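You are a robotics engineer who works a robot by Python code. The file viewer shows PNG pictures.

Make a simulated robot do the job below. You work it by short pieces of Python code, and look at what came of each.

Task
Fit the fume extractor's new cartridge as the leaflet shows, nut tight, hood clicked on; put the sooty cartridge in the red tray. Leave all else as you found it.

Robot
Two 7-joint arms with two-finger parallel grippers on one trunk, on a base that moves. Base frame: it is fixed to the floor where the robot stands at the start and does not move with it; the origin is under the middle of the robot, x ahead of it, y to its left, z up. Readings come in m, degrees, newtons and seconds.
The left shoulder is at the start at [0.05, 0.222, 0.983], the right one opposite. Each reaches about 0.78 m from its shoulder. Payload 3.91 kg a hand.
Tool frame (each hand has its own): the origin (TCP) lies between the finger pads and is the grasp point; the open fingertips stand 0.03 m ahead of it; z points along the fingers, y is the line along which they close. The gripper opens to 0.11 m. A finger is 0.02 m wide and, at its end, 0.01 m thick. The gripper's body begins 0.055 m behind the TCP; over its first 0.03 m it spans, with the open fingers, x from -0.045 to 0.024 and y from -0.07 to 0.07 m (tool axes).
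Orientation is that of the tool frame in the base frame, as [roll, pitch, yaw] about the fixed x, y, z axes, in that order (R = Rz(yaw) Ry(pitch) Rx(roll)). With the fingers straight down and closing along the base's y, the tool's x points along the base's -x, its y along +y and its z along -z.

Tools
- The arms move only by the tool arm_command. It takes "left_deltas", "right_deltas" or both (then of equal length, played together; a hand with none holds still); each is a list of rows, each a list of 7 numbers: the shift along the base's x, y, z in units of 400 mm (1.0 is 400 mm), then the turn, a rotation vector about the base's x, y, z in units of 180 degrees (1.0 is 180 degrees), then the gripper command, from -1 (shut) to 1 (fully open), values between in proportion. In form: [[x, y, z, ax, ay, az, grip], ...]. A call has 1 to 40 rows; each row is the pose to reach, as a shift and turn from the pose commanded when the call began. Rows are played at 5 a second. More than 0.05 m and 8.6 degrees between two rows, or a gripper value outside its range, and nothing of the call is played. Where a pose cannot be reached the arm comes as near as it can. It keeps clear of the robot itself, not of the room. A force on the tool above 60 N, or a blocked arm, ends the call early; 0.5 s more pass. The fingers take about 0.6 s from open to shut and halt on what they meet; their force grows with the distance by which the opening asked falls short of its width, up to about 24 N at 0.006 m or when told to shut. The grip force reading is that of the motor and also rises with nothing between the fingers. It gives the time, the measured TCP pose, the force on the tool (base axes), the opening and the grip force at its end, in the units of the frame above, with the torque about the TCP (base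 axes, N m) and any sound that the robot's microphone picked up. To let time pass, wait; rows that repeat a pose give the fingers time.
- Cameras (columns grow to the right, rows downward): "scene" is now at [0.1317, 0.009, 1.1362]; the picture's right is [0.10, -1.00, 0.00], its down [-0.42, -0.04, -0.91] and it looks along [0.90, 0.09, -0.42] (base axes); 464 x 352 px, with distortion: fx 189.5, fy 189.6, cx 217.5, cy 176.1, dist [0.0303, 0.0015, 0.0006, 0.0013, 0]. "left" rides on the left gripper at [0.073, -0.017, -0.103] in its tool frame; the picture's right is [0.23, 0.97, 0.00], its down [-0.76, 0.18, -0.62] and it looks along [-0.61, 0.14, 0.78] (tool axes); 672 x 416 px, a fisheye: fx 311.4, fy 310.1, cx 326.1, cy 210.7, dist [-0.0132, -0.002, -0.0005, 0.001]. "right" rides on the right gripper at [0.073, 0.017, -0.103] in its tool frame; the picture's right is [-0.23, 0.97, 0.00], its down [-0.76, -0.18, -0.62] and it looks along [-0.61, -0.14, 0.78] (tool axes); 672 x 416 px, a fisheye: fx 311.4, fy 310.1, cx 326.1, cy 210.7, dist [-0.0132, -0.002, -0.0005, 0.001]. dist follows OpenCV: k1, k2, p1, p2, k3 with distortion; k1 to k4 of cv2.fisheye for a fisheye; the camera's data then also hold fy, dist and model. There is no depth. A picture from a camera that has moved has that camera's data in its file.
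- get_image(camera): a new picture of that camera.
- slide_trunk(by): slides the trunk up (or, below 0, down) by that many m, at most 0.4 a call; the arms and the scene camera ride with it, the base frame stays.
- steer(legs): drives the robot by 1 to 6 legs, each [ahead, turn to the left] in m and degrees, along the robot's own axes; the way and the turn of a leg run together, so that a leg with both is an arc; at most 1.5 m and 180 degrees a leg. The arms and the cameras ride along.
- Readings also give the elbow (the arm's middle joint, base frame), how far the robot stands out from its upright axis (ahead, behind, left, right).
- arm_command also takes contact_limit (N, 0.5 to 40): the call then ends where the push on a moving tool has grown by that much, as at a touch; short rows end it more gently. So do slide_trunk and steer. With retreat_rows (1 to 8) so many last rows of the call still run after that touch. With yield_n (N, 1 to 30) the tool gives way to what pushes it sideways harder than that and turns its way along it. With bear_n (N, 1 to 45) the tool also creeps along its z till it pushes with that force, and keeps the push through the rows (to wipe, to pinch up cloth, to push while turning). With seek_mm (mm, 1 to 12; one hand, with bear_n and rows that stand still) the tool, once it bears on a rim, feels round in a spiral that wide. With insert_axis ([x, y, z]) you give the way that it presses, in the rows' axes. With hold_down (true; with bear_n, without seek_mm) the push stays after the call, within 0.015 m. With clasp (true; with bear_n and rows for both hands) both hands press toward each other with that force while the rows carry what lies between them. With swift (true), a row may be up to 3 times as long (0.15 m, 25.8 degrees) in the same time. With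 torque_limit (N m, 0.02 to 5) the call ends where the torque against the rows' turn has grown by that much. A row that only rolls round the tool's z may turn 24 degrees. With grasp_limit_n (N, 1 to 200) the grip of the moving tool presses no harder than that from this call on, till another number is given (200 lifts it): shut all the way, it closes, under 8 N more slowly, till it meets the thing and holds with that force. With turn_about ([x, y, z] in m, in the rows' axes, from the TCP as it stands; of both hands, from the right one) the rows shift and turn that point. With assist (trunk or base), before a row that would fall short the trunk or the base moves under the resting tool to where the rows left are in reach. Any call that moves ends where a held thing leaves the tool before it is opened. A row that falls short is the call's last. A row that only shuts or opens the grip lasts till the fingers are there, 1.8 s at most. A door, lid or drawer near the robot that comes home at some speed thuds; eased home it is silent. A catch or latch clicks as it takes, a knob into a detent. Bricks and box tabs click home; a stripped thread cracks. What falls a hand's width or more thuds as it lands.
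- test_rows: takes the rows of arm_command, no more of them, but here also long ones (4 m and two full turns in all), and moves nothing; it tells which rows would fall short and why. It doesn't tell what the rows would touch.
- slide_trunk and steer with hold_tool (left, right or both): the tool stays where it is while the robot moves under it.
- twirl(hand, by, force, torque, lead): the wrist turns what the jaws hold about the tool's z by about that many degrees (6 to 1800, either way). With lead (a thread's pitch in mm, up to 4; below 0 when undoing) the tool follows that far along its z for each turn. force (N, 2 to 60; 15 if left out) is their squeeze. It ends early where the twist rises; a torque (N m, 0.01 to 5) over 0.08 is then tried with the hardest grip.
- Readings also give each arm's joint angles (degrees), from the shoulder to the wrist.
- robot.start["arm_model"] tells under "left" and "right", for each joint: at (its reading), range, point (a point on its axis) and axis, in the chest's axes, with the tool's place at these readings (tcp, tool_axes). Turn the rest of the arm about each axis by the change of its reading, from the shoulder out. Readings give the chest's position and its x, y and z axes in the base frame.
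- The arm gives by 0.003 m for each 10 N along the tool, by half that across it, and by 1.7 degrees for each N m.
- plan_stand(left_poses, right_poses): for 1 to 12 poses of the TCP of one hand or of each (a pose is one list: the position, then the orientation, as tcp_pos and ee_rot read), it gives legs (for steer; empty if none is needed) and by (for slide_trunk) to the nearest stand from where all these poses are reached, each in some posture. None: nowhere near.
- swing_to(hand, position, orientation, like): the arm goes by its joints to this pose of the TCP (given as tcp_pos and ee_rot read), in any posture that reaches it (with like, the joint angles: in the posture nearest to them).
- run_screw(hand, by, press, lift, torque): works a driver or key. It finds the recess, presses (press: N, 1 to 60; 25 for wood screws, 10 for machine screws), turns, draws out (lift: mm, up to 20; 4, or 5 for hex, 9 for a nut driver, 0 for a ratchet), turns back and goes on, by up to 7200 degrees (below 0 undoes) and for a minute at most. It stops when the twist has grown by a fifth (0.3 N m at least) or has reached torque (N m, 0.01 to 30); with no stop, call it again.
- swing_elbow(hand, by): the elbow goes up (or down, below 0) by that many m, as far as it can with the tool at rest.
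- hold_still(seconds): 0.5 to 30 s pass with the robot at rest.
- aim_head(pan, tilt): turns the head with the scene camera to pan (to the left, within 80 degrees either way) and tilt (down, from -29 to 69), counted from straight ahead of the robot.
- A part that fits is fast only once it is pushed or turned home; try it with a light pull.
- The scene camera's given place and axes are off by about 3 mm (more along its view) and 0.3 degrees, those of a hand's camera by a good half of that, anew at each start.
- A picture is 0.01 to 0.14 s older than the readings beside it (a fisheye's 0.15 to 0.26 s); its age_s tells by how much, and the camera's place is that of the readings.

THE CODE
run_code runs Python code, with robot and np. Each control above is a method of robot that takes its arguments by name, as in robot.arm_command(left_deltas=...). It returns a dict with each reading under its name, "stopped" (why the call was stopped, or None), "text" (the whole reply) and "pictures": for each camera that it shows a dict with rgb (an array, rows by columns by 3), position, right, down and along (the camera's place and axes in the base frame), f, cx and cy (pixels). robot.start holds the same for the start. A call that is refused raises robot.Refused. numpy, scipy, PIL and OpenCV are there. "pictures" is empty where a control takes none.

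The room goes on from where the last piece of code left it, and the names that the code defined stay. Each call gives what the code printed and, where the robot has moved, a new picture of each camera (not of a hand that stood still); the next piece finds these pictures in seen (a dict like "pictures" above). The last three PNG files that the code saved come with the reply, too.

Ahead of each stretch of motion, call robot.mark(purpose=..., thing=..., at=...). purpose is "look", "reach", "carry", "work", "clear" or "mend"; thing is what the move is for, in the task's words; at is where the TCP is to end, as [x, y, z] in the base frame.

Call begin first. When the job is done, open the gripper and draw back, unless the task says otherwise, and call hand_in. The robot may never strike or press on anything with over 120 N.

Request:
begin()

```text
The code runs in /workdir/runs/start0.
t: 0.0
left_tcp_pos: [0.3869, 0.1156, 1.0891]
left_ee_rot: [-179.9, 0.0, -179.9]
left_ft_force: [-0.5, 0.6, 0.0]
left_wrist_torque: [0.0, 0.02, -0.03]
left_grip_width: 0.1101
left_grasp_force: 0.2
left_joint angles: [126.5, 27.8, -82.8, 84.4, -57.5, 115.2, -113.8]
left_elbow: [0.266, 0.3423, 1.147]
right_tcp_pos: [0.3482, -0.2028, 1.0475]
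right_ee_rot: [-180.0, 0.0, -180.0]
right_ft_force: [-0.2, -0.3, 0.2]
right_wrist_torque: [0.04, 0.05, 0.03]
right_grip_width: 0.11
right_grasp_force: 0.1
right_joint angles: [124.1, 47.7, -81.7, 103.8, -57.0, 115.2, -114.7]
right_elbow: [0.2262, -0.4286, 1.1059]
trunk travel left (down, up): [-0.225, 0.257]
robot x, y, heading: [0.0018, 0.0009, -0.0]
stands out: [0.432, 0.293, 0.409, 0.494]
chest position: [0.0002, -0.0012, 0.9835]
chest axes: [[1.0, 0.0, 0.0], [0.0, 1.0, 0.0], [0.0, 0.0, 1.0]]
head pan, tilt: [5.6, 24.9]
at 0 s; pictures: scene, right, left
```

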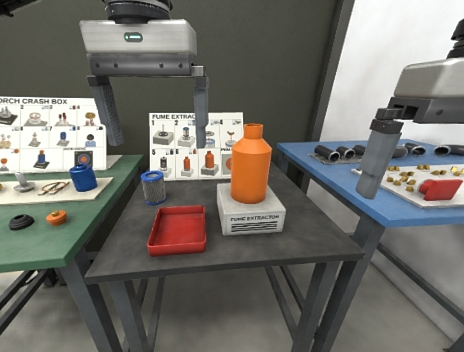

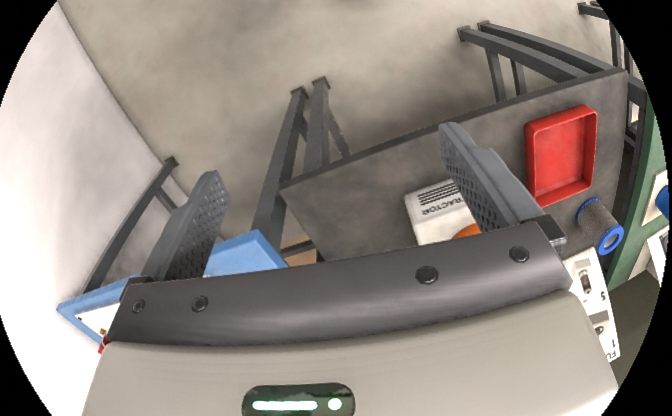

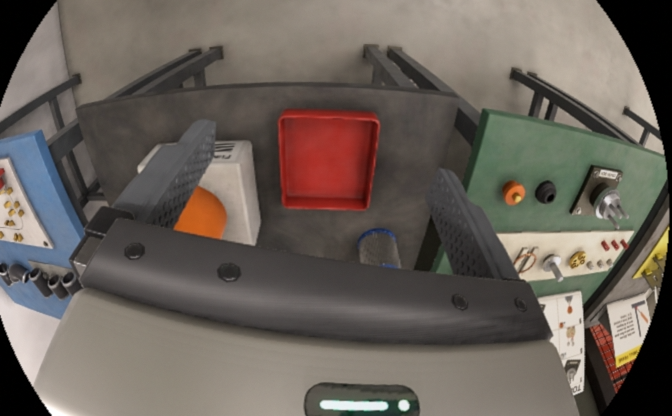

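```python
from PIL import Image
import cv2
print(robot.start.keys())
P=robot.start['pictures']
for k,v in P.items():
    print(k,{a:(b if a!='rgb' else b.shape) for a,b in v.items()})
def save(img,name,box=None,s=3):
    im=Image.fromarray(img)
    if box: im=im.crop(box)
    im=im.resize((int(im.width*s),int(im.height*s)),Image.BICUBIC)
    im.save(name)
save(P['scene']['rgb'],'a.png',(130,100,300,270),6)
print(robot.start['arm_model'])
print(robot.start['text'])
```

```text
dict_keys(['stopped', 'text', 't', 'left_tcp_pos', 'left_ee_rot', 'left_ft_force', 'left_wrist_torque', 'left_grip_width', 'left_grasp_force', 'left_joint angles', 'left_elbow', 'right_tcp_pos', 'right_ee_rot', 'right_ft_force', 'right_wrist_torque', 'right_grip_width', 'right_grasp_force', 'right_joint angles', 'right_elbow', 'trunk travel left (down, up)', 'robot x, y, heading', 'stands out', 'chest position', 'chest axes', 'head pan, tilt', 'pictures', 'arm_model'])
scene {'position': array([0.1317, 0.009 , 1.1362]), 'right': array([ 0.0975, -0.9952,  0.    ]), 'down': array([-0.4198, -0.0411, -0.9067]), 'along': array([ 0.9024,  0.0884, -0.4218]), 'f': 189.5, 'cx': 217.5, 'cy': 176.1, 'fy': 189.6, 'dist': array([0.0303, 0.0015, 0.0006, 0.0013, 0.    ]), 'model': 'radial', 'age_s': 0.045, 'rgb': (352, 464, 3)}
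right {'position': array([ 0.274 , -0.1863,  1.1522]), 'right': array([2.292e-01, 9.734e-01, 6.000e-04]), 'down': array([ 0.7614, -0.1796,  0.6229]), 'along': array([ 0.6064, -0.1424, -0.7823]), 'f': 311.4, 'cx': 326.1, 'cy': 210.7, 'fy': 310.1, 'dist': array([-0.0132, -0.002 , -0.0005,  0.001 ]), 'model': 'fisheye', 'age_s': 0.213, 'rgb': (416, 672, 3)}
left {'position': array([0.315 , 0.0987, 1.1939]), 'right': array([-0.2274,  0.9738, -0.0011]), 'down': array([0.7614, 0.1785, 0.6233]), 'along': array([ 0.6071,  0.1409, -0.782 ]), 'f': 311.4, 'cx': 326.1, 'cy': 210.7, 'fy': 310.1, 'dist': array([-0.0132, -0.002 , -0.0005,  0.001 ]), 'model': 'fisheye', 'age_s': 0.222, 'rgb': (416, 672, 3)}
{'left': {'at': [126.5, 27.82, -82.82, 84.37, -57.5, 115.16, -113.79], 'range': [[-66.0, 170.0], [-23.0, 147.0], [-147.0, 147.0], [2.0, 144.0], [-164.0, 164.0], [-115.0, 115.0], [-172.0, 172.0]], 'point': [[0.05, 0.1578, 0.0], [0.05, 0.2222, 0.0], [0.1135, 0.2639, 0.047], [0.2675, 0.3436, 0.1641], [0.3149, 0.2783, 0.213], [0.3865, 0.1163, 0.2964], [0.3866, 0.1162, 0.2414]], 'axis': [[0.0, -1.0, 0.0], [-0.5948, 0.0, 0.8039], [-0.711, -0.4667, -0.526], [0.637, -0.1106, -0.7629], [-0.3661, 0.8275, -0.4257], [0.9144, 0.4048, 0.0006], [-0.0008, 0.0003, 1.0]], 'slides': [False, False, False, False, False, False, False], 'tcp': [0.3867, 0.1162, 0.1064], 'tool_axes': [[-1.0, -0.0016, -0.0008], [-0.0016, 1.0, -0.0003], [0.0008, -0.0003, -1.0]]}, 'right': {'at': [124.14, 47.73, -81.72, 103.75, -57.03, 115.16, -114.68], 'range': [[-66.0, 170.0], [-23.0, 147.0], [-147.0, 147.0], [2.0, 144.0], [-164.0, 164.0], [-115.0, 115.0], [-172.0, 172.0]], 'point': [[0.05, -0.1578, 0.0], [0.05, -0.2222, 0.0], [0.0997, -0.2883, 0.0337], [0.2262, -0.4292, 0.1229], [0.2743, -0.3646, 0.172], [0.3483, -0.2035, 0.2552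], [0.3483, -0.2035, 0.2002]], 'axis': [[0.0, -1.0, 0.0], [0.5612, 0.0, -0.8277], [0.5567, -0.74, 0.3774], [-0.6435, -0.0968, 0.7593], [0.3779, 0.8224, 0.4251], [-0.9086, 0.4176, -0.0001], [0.0, -0.0001, -1.0]], 'slides': [False, False, False, False, False, False, False], 'tcp': [0.3484, -0.2035, 0.0652], 'tool_axes': [[-1.0, 0.0001, 0.0], [0.0001, 1.0, -0.0001], [0.0, -0.0001, -1.0]]}}
t: 0.0
left_tcp_pos: [0.3869, 0.1156, 1.0891]
left_ee_rot: [-179.9, 0.0, -179.9]
left_ft_force: [-0.5, 0.6, 0.0]
left_wrist_torque: [0.0, 0.02, -0.03]
left_grip_width: 0.1101
left_grasp_force: 0.2
left_joint angles: [126.5, 27.8, -82.8, 84.4, -57.5, 115.2, -113.8]
left_elbow: [0.266, 0.3423, 1.147]
right_tcp_pos: [0.3482, -0.2028, 1.0475]
right_ee_rot: [-180.0, 0.0, -180.0]
right_ft_force: [-0.2, -0.3, 0.2]
right_wrist_torque: [0.04, 0.05, 0.03]
right_grip_width: 0.11
right_grasp_force: 0.1
right_joint angles: [124.1, 47.7, -81.7, 103.8, -57.0, 115.2, -114.7]
right_elbow: [0.2262, -0.4286, 1.1059]
trunk travel left (down, up): [-0.225, 0.257]
robot x, y, heading: [0.0018, 0.0009, -0.0]
stands out: [0.432, 0.293, 0.409, 0.494]
chest position: [0.0002, -0.0012, 0.9835]
chest axes: [[1.0, 0.0, 0.0], [0.0, 1.0, 0.0], [0.0, 0.0, 1.0]]
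head pan, tilt: [5.6, 24.9]
at 0 s; pictures: a.png
```

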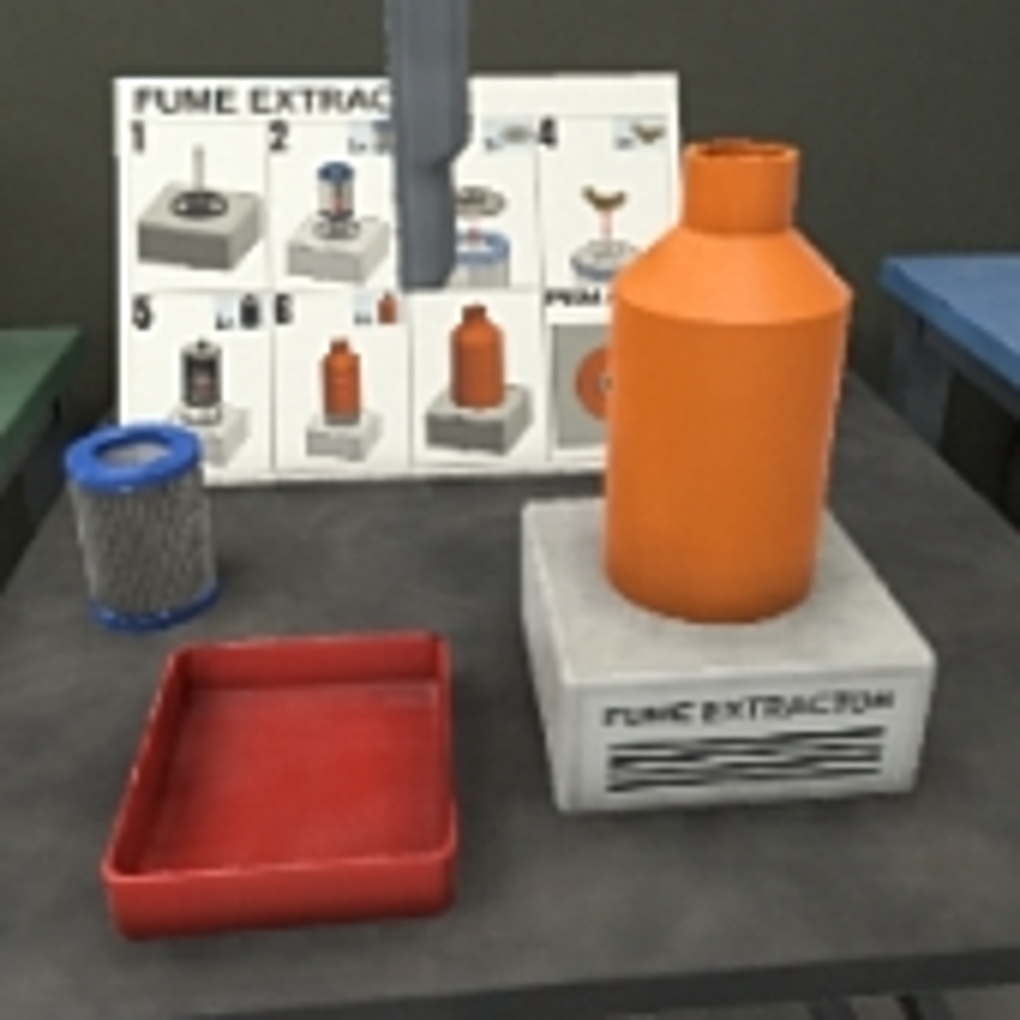

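```python
from scipy.spatial.transform import Rotation as Ro
def ray(c,u,v):
    K=np.array([[c['f'],0,c['cx']],[0,c.get('fy',c['f']),c['cy']],[0,0,1.]])
    p=np.array([[[u,v]]],float)
    if c['model']=='fisheye': q=cv2.fisheye.undistortPoints(p,K,np.array(c['dist'],float))[0,0]
    else: q=cv2.undistortPoints(p,K,np.array(c['dist'],float))[0,0]
    d=q[0]*np.array(c['right'])+q[1]*np.array(c['down'])+np.array(c['along'])
    return np.array(c['position']),d/np.linalg.norm(d)
def proj(c,X):
    X=np.atleast_2d(X).astype(float)
    K=np.array([[c['f'],0,c['cx']],[0,c.get('fy',c['f']),c['cy']],[0,0,1.]])
    Y=(X-np.array(c['position']))@np.array([c['right'],c['down'],c['along']]).T
    if c['model']=='fisheye':
        r=np.hypot(Y[:,0],Y[:,1]); th=np.arctan2(r,Y[:,2]); k=c['dist']
        td=th*(1+k[0]*th**2+k[1]*th**4+k[2]*th**6+k[3]*th**8)
        return np.c_[K[0,0]*td*Y[:,0]/np.maximum(r,1e-9)+K[0,2],K[1,1]*td*Y[:,1]/np.maximum(r,1e-9)+K[1,2]]
    return cv2.projectPoints(Y.reshape(-1,1,3),np.zeros(3),np.zeros(3),K,np.array(c['dist'],float))[0].reshape(-1,2)
def onz(c,u,v,z):
    o,d=ray(c,u,v); return o+d*(z-o[2])/d[2]
def tri(*obs):
    A=np.zeros((3,3));b=np.zeros(3);rs=[ray(*o) for o in obs]
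    for o,d in rs:
        M=np.eye(3)-np.outer(d,d);A+=M;b+=M@o
    X=np.linalg.solve(A,b)
    return X,[float(np.linalg.norm(np.cross(X-o,d))) for o,d in rs]
np.set_printoptions(precision=4,suppress=True)
def avg(cam,n=8):
    ims=[]
    for i in range(n):
        r=robot.get_image(camera=cam); c=r['pictures'][cam]; ims.append(c['rgb'].astype(float))
    c=dict(c); c['rgb']=np.mean(ims,0).round().astype(np.uint8); return c
S=avg('scene');L=avg('left');Rr=avg('right')
def grid(img,name,box,s,step=10):
    from PIL import ImageDraw
    im=Image.fromarray(img).crop(box); im=im.resize((int(im.width*s),int(im.height*s)),Image.BICUBIC)
    d=ImageDraw.Draw(im)
    for x in range((box[0]//step+1)*step,box[2],step):
        X=(x+.5-box[0])*s; d.line([(X,0),(X,6)],fill=(255,255,0)); d.text((X+2,6),str(x),fill=(255,255,0))
    for y in range((box[1]//step+1)*step,box[3],step):
        Y=(y+.5-box[1])*s; d.line([(0,Y),(6,Y)],fill=(255,255,0)); d.text((8,Y-5),str(y),fill=(255,255,0))
    im.save(name)
grid(S['rgb'],'a.png',(70,100,380,300),4,20)
grid(L['rgb'],'b.png',(60,60,480,290),3,20)
grid(Rr['rgb'],'c.png',(380,50,672,380),3,20)
```

```text
at 0 s; pictures: a.png, b.png, c.png
```

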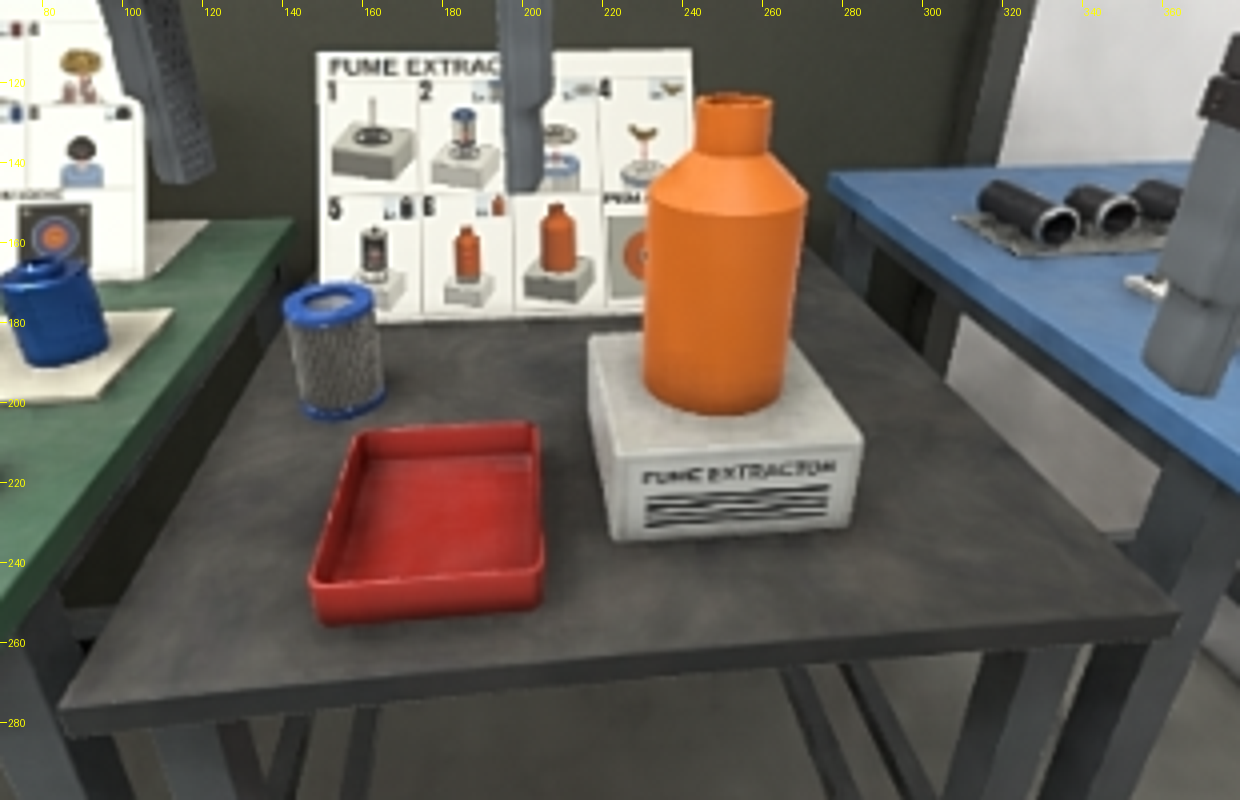

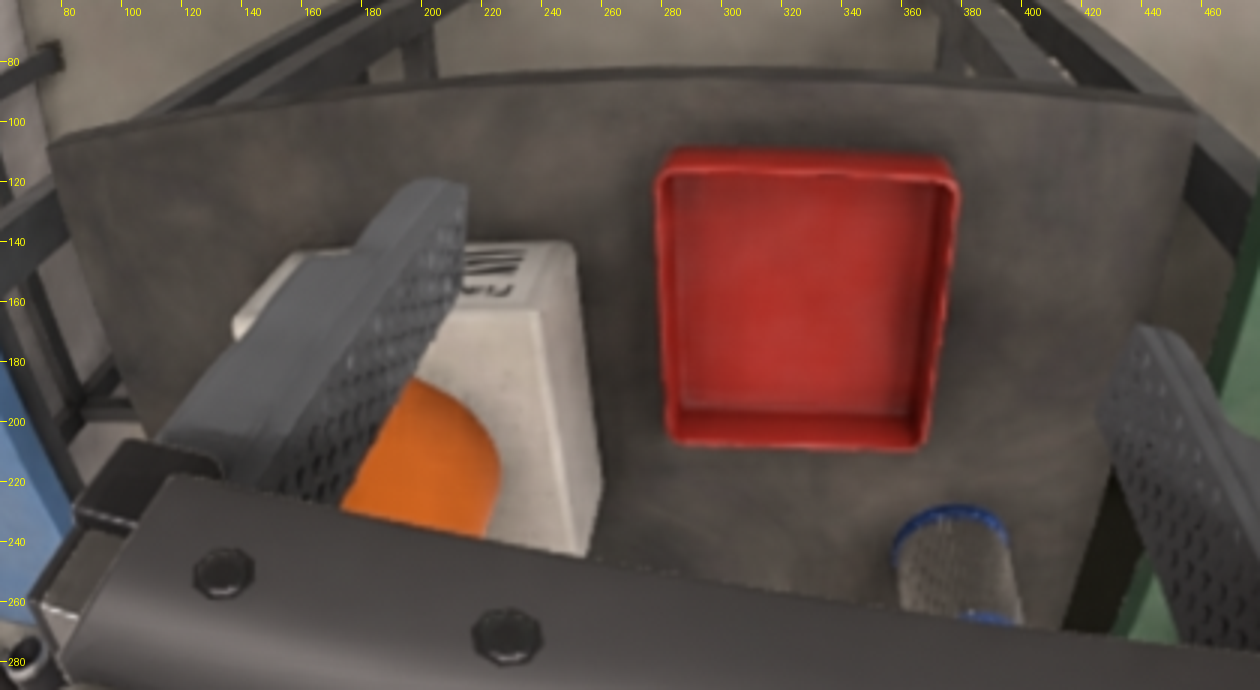

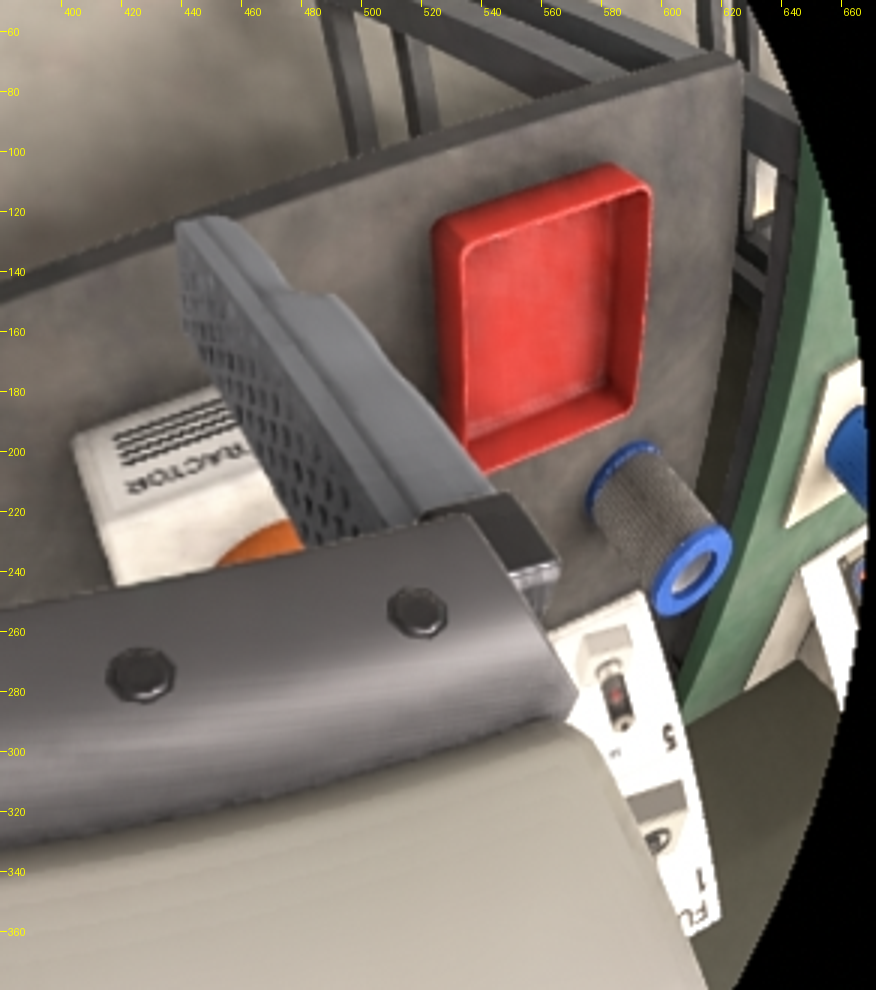

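```python
print('FL',tri((S,85,276),(L,456,96),(Rr,626,70)))
print('FR',tri((S,363,253),(L,77,109),(Rr,279,187)))
print('tray FL',tri((S,147.5,244),(L,378,121),(Rr,595.5,112)))
print('tray FR',tri((S,204.5,241),(L,280,118),(Rr,535,132)))
print('tray BL',tri((S,158,208),(L,367,208),(Rr,590,186)))
print('cart top',tri((S,151.5,173.5),(Rr,610.5,240)))
print('base top FL',tri((S,222,213),(L,239,163)))
print('base top FR',tri((S,284.5,208.5),(Rr,413,224),(L,137,168)))
print('base bot FR',tri((S,281.5,230.5),(Rr,403.5,195)))
print('leaf TL',tri((S,148.5,112),(Rr,619,355)))
print('leaf BL',tri((S,150.5,181),(Rr,593,246.5)))
```

```text
FL (array([0.3901, 0.3171, 0.7652]), [0.003728274434280735, 0.0027669006258972326, 0.0010288440171102088])
FR (array([ 0.5233, -0.3185,  0.7564]), [0.0019089675813753317, 0.0025685286616835743, 0.004330323884076298])
tray FL (array([0.4533, 0.2038, 0.7996]), [0.003404459306754556, 0.0011753959905855416, 0.002350102689426534])
tray FR (array([0.4774, 0.0734, 0.7997]), [0.0012401036859361568, 0.001467170793700939, 0.0017417723642742015])
tray BL (array([0.6044, 0.2368, 0.7962]), [0.0043046947327143445, 0.002709404334168781, 0.001893025841759496])
cart top (array([0.7052, 0.2933, 0.8626]), [0.004877901197866732, 0.004877901197866817])
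base top FL (array([0.5299, 0.0343, 0.8484]), [0.0024456380813229848, 0.002445638081322943])
base top FR (array([ 0.5725, -0.1306,  0.8397]), [0.0036583628338794755, 0.004828254736042438, 0.0019367849037444814])
base bot FR (array([ 0.5718, -0.131 ,  0.7671]), [0.0019789090541645175, 0.00197890905416456])
leaf TL (array([1.0026, 0.4079, 1.0296]), [0.005590280038604406, 0.005590280038604345])
leaf BL (array([0.8416, 0.3718, 0.7663]), [0.0012205098449549158, 0.001220509844954963])
at 0 s; pictures: none, as the robot has not moved
```

```python
for n,(u,v) in dict(a=(371,47),b=(393,49),c=(216,50),d=(194,52)).items(): print('L foot',n,onz(L,u,v,0))
for n,(u,v) in dict(a=(298,91),b=(320,80),c=(465,31),d=(485,25)).items(): print('R foot',n,onz(Rr,u,v,0))
for u in (80,200,330,450,580): print('floor seen',onz(Rr,u,0,0.25),onz(L,u,0,0.25))
zt=0.765
for n,(u,v) in dict(FL=(85,276),FR=(363,253),cartfront=(154,204),cartL=(144.5,200),cartR=(165.5,197.5),leafBL=(150.5,181),leafB=(229,178),rightedge=(275,167),leftedge=(140,183),baseFL=(222.5,234.5),baseFR=(281.5,230.5)).items(): print(n,onz(S,u,v,zt))
for n,(u,v) in dict(FL=(222,213),FR=(284.5,208.5),BL=(216.5,183.5),hoodL=(230,195),hoodR=(265,195),hoodF=(249,202.5)).items(): print(n,onz(S,u,v,0.842))
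def atx(c,u,v,x):
    o,d=ray(c,u,v); return o+d*(x-o[0])/d[0]
for n,(u,v) in dict(topL=(243,124.5),topR=(262,124.5),neckbL=(243.3,136),neckbR=(261.3,136),shL=(231,148),shR=(271,148)).items(): print(n,atx(S,u,v,0.635))
grid(S['rgb'],'a.png',(140,105,250,190),10,10)
```

```text
L foot a [0.4401 0.2986 0.    ]
L foot b [0.4233 0.3812 0.    ]
L foot c [ 0.5639 -0.2805  0.    ]
L foot d [ 0.5808 -0.3734  0.    ]
R foot a [ 0.5779 -0.3663  0.    ]
R foot b [ 0.5552 -0.2752  0.    ]
R foot c [ 0.4479  0.3061 -0.    ]
R foot d [0.4272 0.396  0.    ]
floor seen [-0.0783 -0.9344  0.25  ] [ 0.3335 -0.7688  0.25  ]
floor seen [ 0.1485 -0.522   0.25  ] [ 0.3543 -0.2758  0.25  ]
floor seen [ 0.2663 -0.1732  0.25  ] [0.3025 0.106  0.25  ]
floor seen [0.3114 0.1642 0.25  ] [0.1879 0.443  0.25  ]
floor seen [0.2882 0.6828 0.25  ] [-0.0744  0.917   0.25  ]
FL [0.3903 0.3218 0.765 ]
FR [ 0.5168 -0.3109  0.765 ]
cartfront [0.6726 0.2867 0.765 ]
cartL [0.6947 0.3315 0.765 ]
cartR [0.7187 0.2615 0.765 ]
leafBL [0.8466 0.3746 0.765 ]
leafB [0.9106 0.0328 0.765 ]
rightedge [ 1.0656 -0.1974  0.765 ]
leftedge [0.8238 0.4112 0.765 ]
baseFL [0.5432 0.0354 0.765 ]
baseFR [ 0.5769 -0.1312  0.765 ]
FL [0.5367 0.037  0.842 ]
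FR [ 0.5739 -0.1281  0.842 ]
BL [0.7015 0.0682 0.842 ]
hoodL [0.6298 0.0198 0.842 ]
hoodR [ 0.6404 -0.0854  0.842 ]
hoodF [ 0.5937 -0.0352  0.842 ]
topL [ 0.635  -0.0076  1.0503]
topR [ 0.635  -0.0554  1.0509]
neckbL [ 0.635  -0.0101  1.0207]
neckbR [ 0.635  -0.0566  1.0217]
shL [0.635  0.0213 0.9872]
shR [ 0.635  -0.0851  0.9901]
at 0 s; pictures: a.png
```

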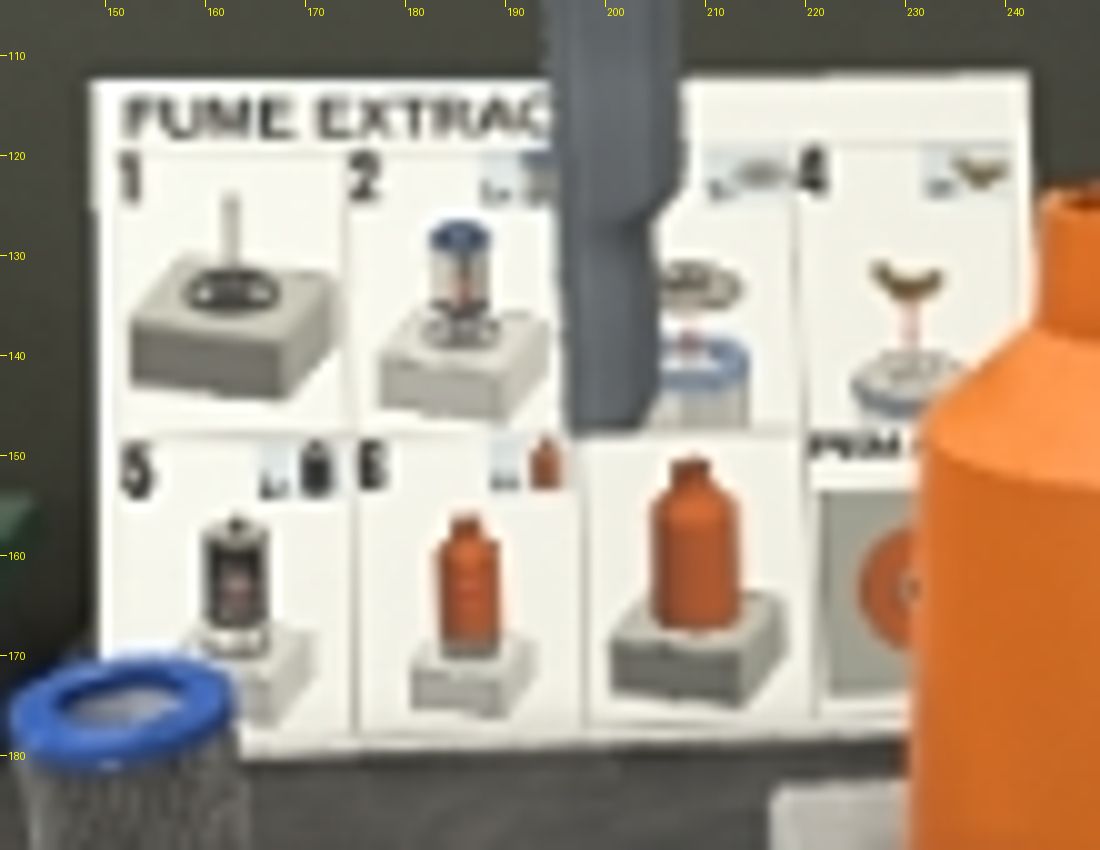

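```python
o=[180,0,-168]
lp=[[0.707,0.296,0.83]+o,[0.638,-0.033,0.92]+o,[0.638,-0.033,1.12]+o,[0.54,0.15,0.83]+o,[0.76,0.16,0.78]+o]
rp=[[0.638,-0.033,1.035]+o,[0.638,-0.033,1.23]+o,[0.68,-0.21,0.955]+o,[0.638,-0.033,0.95]+o,[0.57,-0.2,0.78]+o]
r=robot.plan_stand(left_poses=lp,right_poses=rp); print(r['text'])
r=robot.plan_stand(left_poses=lp); print(r['text'])
r=robot.plan_stand(right_poses=rp); print(r['text'])
```

```text
legs: [[0.225, 0.0]]
by: 0.2
legs: [[0.0, -33.7], [0.2704, 0.0], [0.0, 18.7]]
by: 0.0
legs: [[0.225, 0.0]]
by: 0.2
at 0 s; pictures: scene
```

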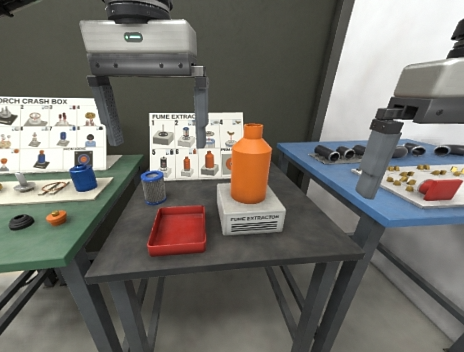

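```python
robot.mark(purpose="reach",thing="fume extractor's hood",at=[0.55,-0.2,1.25])
r=robot.slide_trunk(by=0.2); print(r['text'])
r=robot.aim_head(pan=0,tilt=52); print(r['text'])
S1=avg('scene',4)
grid(S1['rgb'],'a.png',(0,0,464,352),2.5,20)
```

```text
t: 3.0
left_tcp_pos: [0.3867, 0.1171, 1.289]
left_ee_rot: [-179.9, 0.0, -179.9]
left_ft_force: [0.8, -0.2, 0.7]
left_wrist_torque: [-0.01, 0.0, 0.0]
left_grip_width: 0.1101
left_grasp_force: 0.0
left_joint angles: [126.5, 27.9, -83.0, 84.5, -57.5, 115.0, -113.8]
left_elbow: [0.2689, 0.3459, 1.3503]
right_tcp_pos: [0.3482, -0.2039, 1.2471]
right_ee_rot: [-180.0, 0.0, -180.0]
right_ft_force: [0.5, 1.3, -0.5]
right_wrist_torque: [0.04, -0.01, -0.01]
right_grip_width: 0.11
right_grasp_force: 0.1
right_joint angles: [124.1, 47.8, -81.8, 104.0, -57.1, 115.0, -114.7]
right_elbow: [0.2246, -0.4296, 1.3064]
trunk travel left (down, up): [-0.425, 0.057]
robot x, y, heading: [0.0018, 0.0009, -0.0]
stands out: [0.432, 0.293, 0.409, 0.495]
chest position: [0.0001, -0.0006, 1.1826]
chest axes: [[1.0, 0.0, 0.0001], [0.0, 1.0, 0.0], [-0.0001, 0.0, 1.0]]
head pan, tilt: [5.6, 24.9]
t: 4.3
left_tcp_pos: [0.3863, 0.1166, 1.2891]
left_ee_rot: [-179.9, 0.1, -179.9]
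left_ft_force: [0.2, 0.2, -1.6]
left_wrist_torque: [0.04, 0.0, -0.02]
left_grip_width: 0.1101
left_grasp_force: 0.0
left_joint angles: [126.6, 27.9, -82.9, 84.4, -57.5, 115.1, -113.8]
left_elbow: [0.2689, 0.3459, 1.3503]
right_tcp_pos: [0.3487, -0.2032, 1.2481]
right_ee_rot: [-180.0, 0.0, -180.0]
right_ft_force: [-0.5, -0.2, 0.0]
right_wrist_torque: [-0.01, 0.0, 0.02]
right_grip_width: 0.11
right_grasp_force: 0.0
right_joint angles: [124.2, 47.8, -81.8, 103.9, -57.0, 115.1, -114.7]
right_elbow: [0.2258, -0.4272, 1.3058]
trunk travel left (down, up): [-0.425, 0.057]
robot x, y, heading: [0.0018, 0.0009, -0.0]
stands out: [0.432, 0.293, 0.409, 0.494]
chest position: [0.0002, -0.0006, 1.1826]
chest axes: [[1.0, 0.0, 0.0], [0.0, 1.0, 0.0], [0.0, 0.0, 1.0]]
head pan, tilt: [0.0, 52.1]
at 4 s; pictures: scene, right, left, a.png
```

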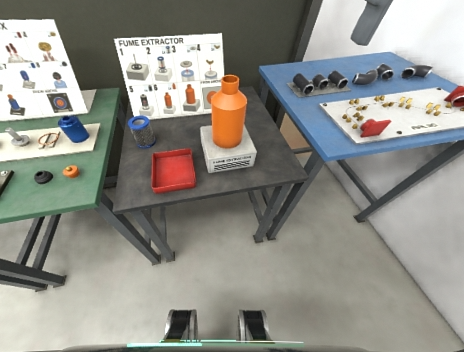

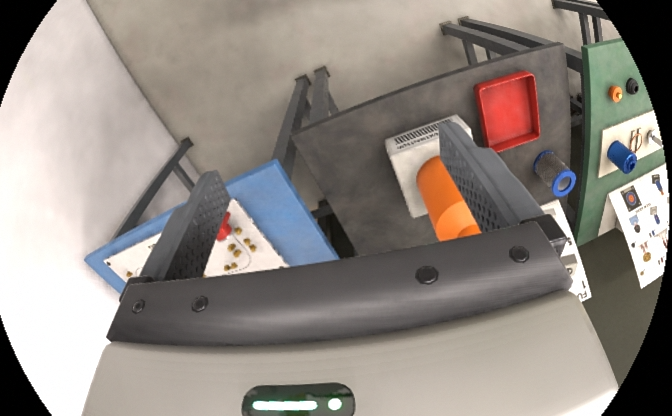

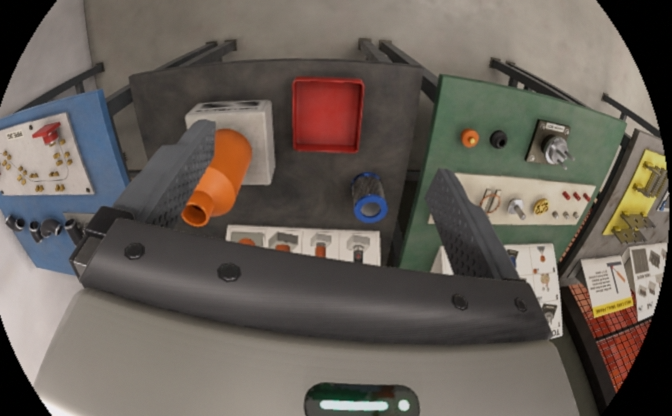

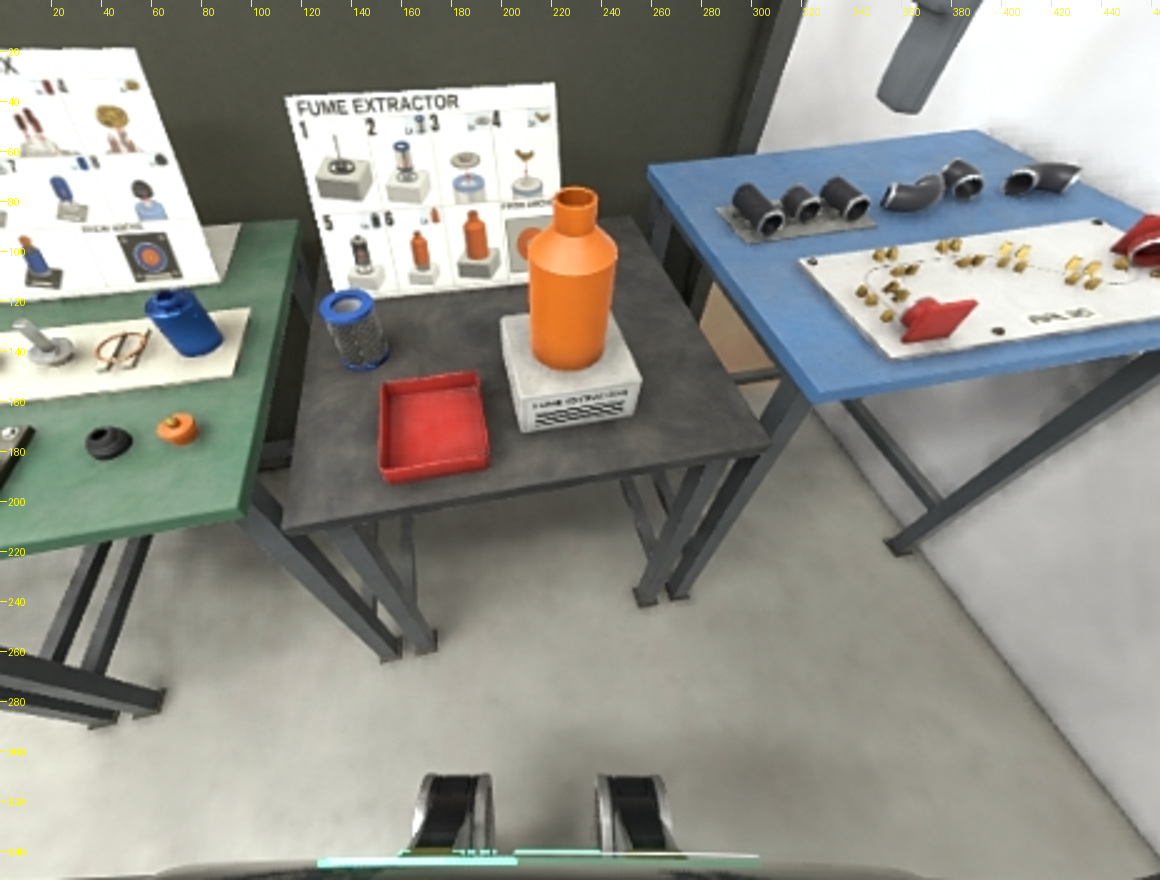

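```python
L1=avg('left',4);R1=avg('right',4)
r=robot.steer(legs=[[0.2,0]]); print(r['text'])
S2=avg('scene',6);L2=avg('left',6);R2=avg('right',6)
grid(S2['rgb'],'a.png',(60,0,400,300),3.5,20)
grid(L2['rgb'],'b.png',(160,20,460,280),4,20)
```

```text
t: 5.8
left_tcp_pos: [0.59, 0.1191, 1.2886]
left_ee_rot: [179.9, -0.2, -179.5]
left_ft_force: [0.9, -0.1, 0.0]
left_wrist_torque: [0.0, 0.04, 0.01]
left_grip_width: 0.1101
left_grasp_force: 0.1
left_joint angles: [126.5, 27.8, -82.9, 84.3, -57.4, 115.2, -113.9]
left_elbow: [0.4656, 0.3457, 1.348]
right_tcp_pos: [0.5518, -0.2011, 1.2467]
right_ee_rot: [-179.9, -0.4, -179.7]
right_ft_force: [0.6, -0.3, -0.5]
right_wrist_torque: [-0.02, 0.04, 0.0]
right_grip_width: 0.11
right_grasp_force: 0.0
right_joint angles: [124.1, 47.8, -81.8, 103.8, -57.0, 115.1, -114.7]
right_elbow: [0.4312, -0.4267, 1.3079]
trunk travel left (down, up): [-0.425, 0.057]
robot x, y, heading: [0.1983, -0.0, 0.2]
stands out: [0.435, 0.293, 0.409, 0.494]
chest position: [0.2027, -0.0001, 1.1838]
chest axes: [[1.0, 0.0056, -0.0029], [-0.0056, 1.0, 0.0001], [0.0029, -0.0001, 1.0]]
head pan, tilt: [0.0, 52.1]
at 6 s; pictures: scene, right, left, a.png, b.png
```

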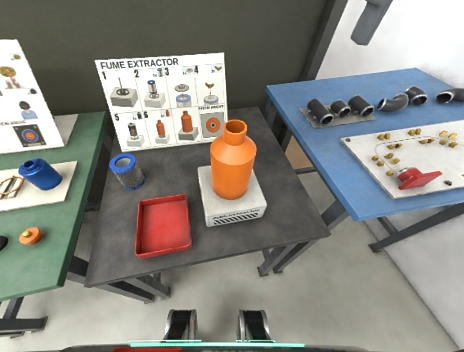

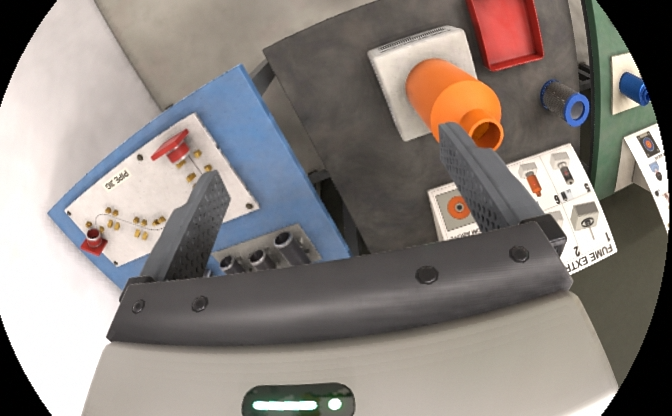

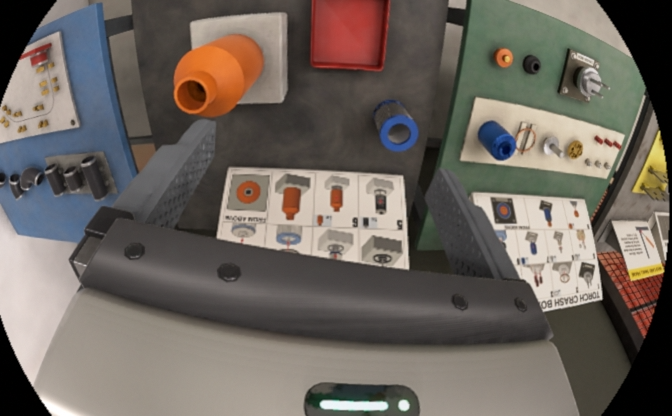

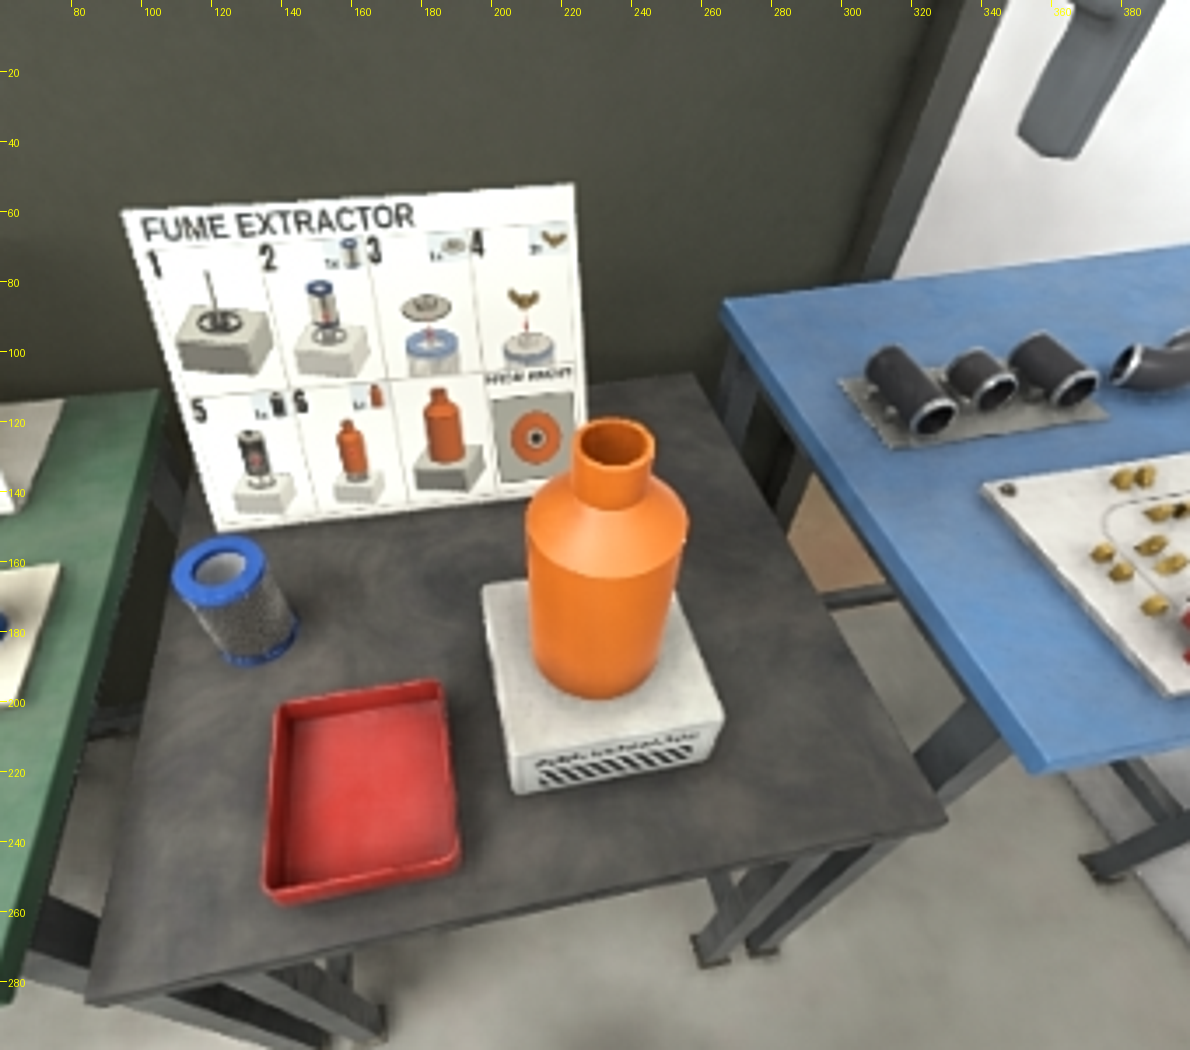

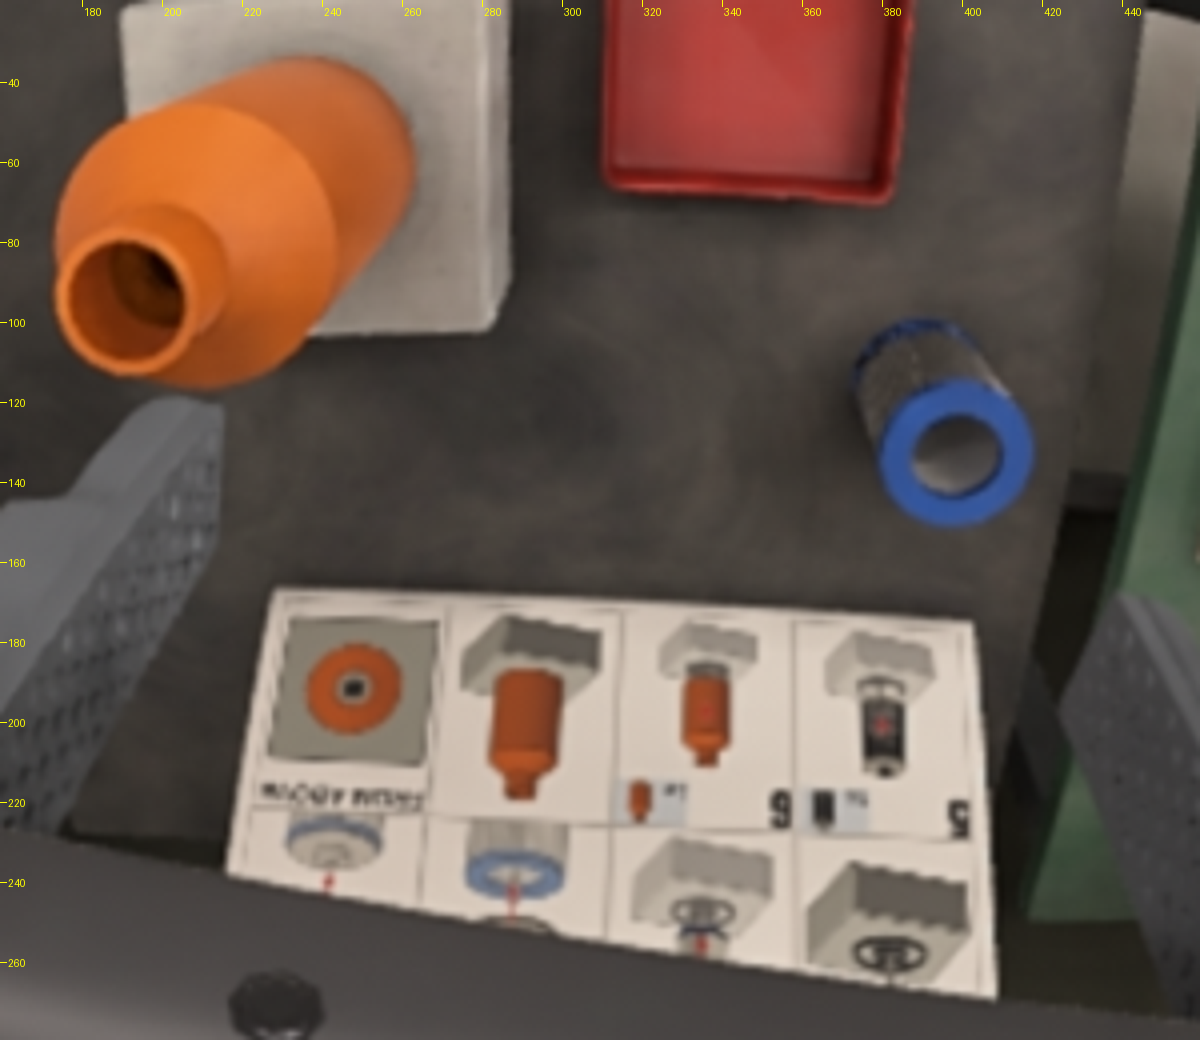

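```python
from scipy.optimize import least_squares
from scipy.ndimage import map_coordinates, gaussian_filter
from PIL import ImageDraw
def circ(c,r,n=72,ax=None):
    t=np.linspace(0,2*np.pi,n,endpoint=False)
    p=np.c_[r*np.cos(t),r*np.sin(t),0*t]
    if ax is not None: p=p@np.array(ax).T
    return np.array(c)+p
def overlay(c,name,box,s,curves=(),pts=(),step=10,gamma=1.0):
    img=c['rgb']
    if gamma!=1: img=(255*(img/255.)**gamma).astype(np.uint8)
    grid(img,name,box,s,step); im=Image.open(name); d=ImageDraw.Draw(im)
    cols=[(0,255,0),(0,255,255),(255,0,255),(255,255,0),(255,0,0),(255,255,255)]
    for i,cv in enumerate(curves):
        q=(proj(c,cv)+.5-np.array(box[:2]))*s
        for x,y in q: d.ellipse([x-1,y-1,x+1,y+1],fill=cols[i%6])
    for p in pts:
        x,y=(proj(c,p)[0]+.5-np.array(box[:2]))*s
        d.line([x-6,y,x+6,y],fill=(255,0,0));d.line([x,y-6,x,y+6],fill=(255,0,0))
    im.save(name); return im
def side(names,out):
    ims=[Image.open(n) if isinstance(n,str) else n for n in names]
    W=sum(i.width for i in ims);H=max(i.height for i in ims)
    o=Image.new('RGB',(W,H));x=0
    for i in ims: o.paste(i,(x,0));x+=i.width
    o.save(out)
def around(c,X,h):
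    u,v=proj(c,X)[0]; return (int(u-h),int(v-h),int(u+h),int(v+h))
def views(cams,X,hs,curves,out,size=480,pts=(),gamma=1.0):
    ims=[overlay(c,'/tmp/t.png',around(c,X,h),size/(2*h),curves,pts,gamma=gamma).copy() for c,h in zip(cams,hs)]
    side(ims,out)
H,e=tri((L2,190.5,94.5),(R2,488,135),(S2,235,126));print(H,e)
C,e=tri((L2,398.7,133),(R2,576,110),(S2,122.3,162.5));print(C,e)
cs=[circ(H,0.023),circ([H[0],H[1],0.988],0.052),circ([H[0],H[1],0.842],0.052)]
views([S2,L2,R2],[H[0],H[1],0.96],[50,60,60],cs,'a.png')
cs=[circ(C,0.036),circ(C,0.021),circ([C[0],C[1],0.765],0.036)]
views([S2,L2,R2],[C[0],C[1],0.82],[25,35,35],cs,'b.png')
```

```text
[ 0.6459 -0.0329  1.0465] [0.0019419715905296725, 0.0017295409466993956, 0.002164622625803347]
[0.7161 0.2965 0.8506] [0.0038371628312075276, 0.002223367463114374, 0.004752887028232549]
at 6 s; pictures: a.png, t.png, b.png
```

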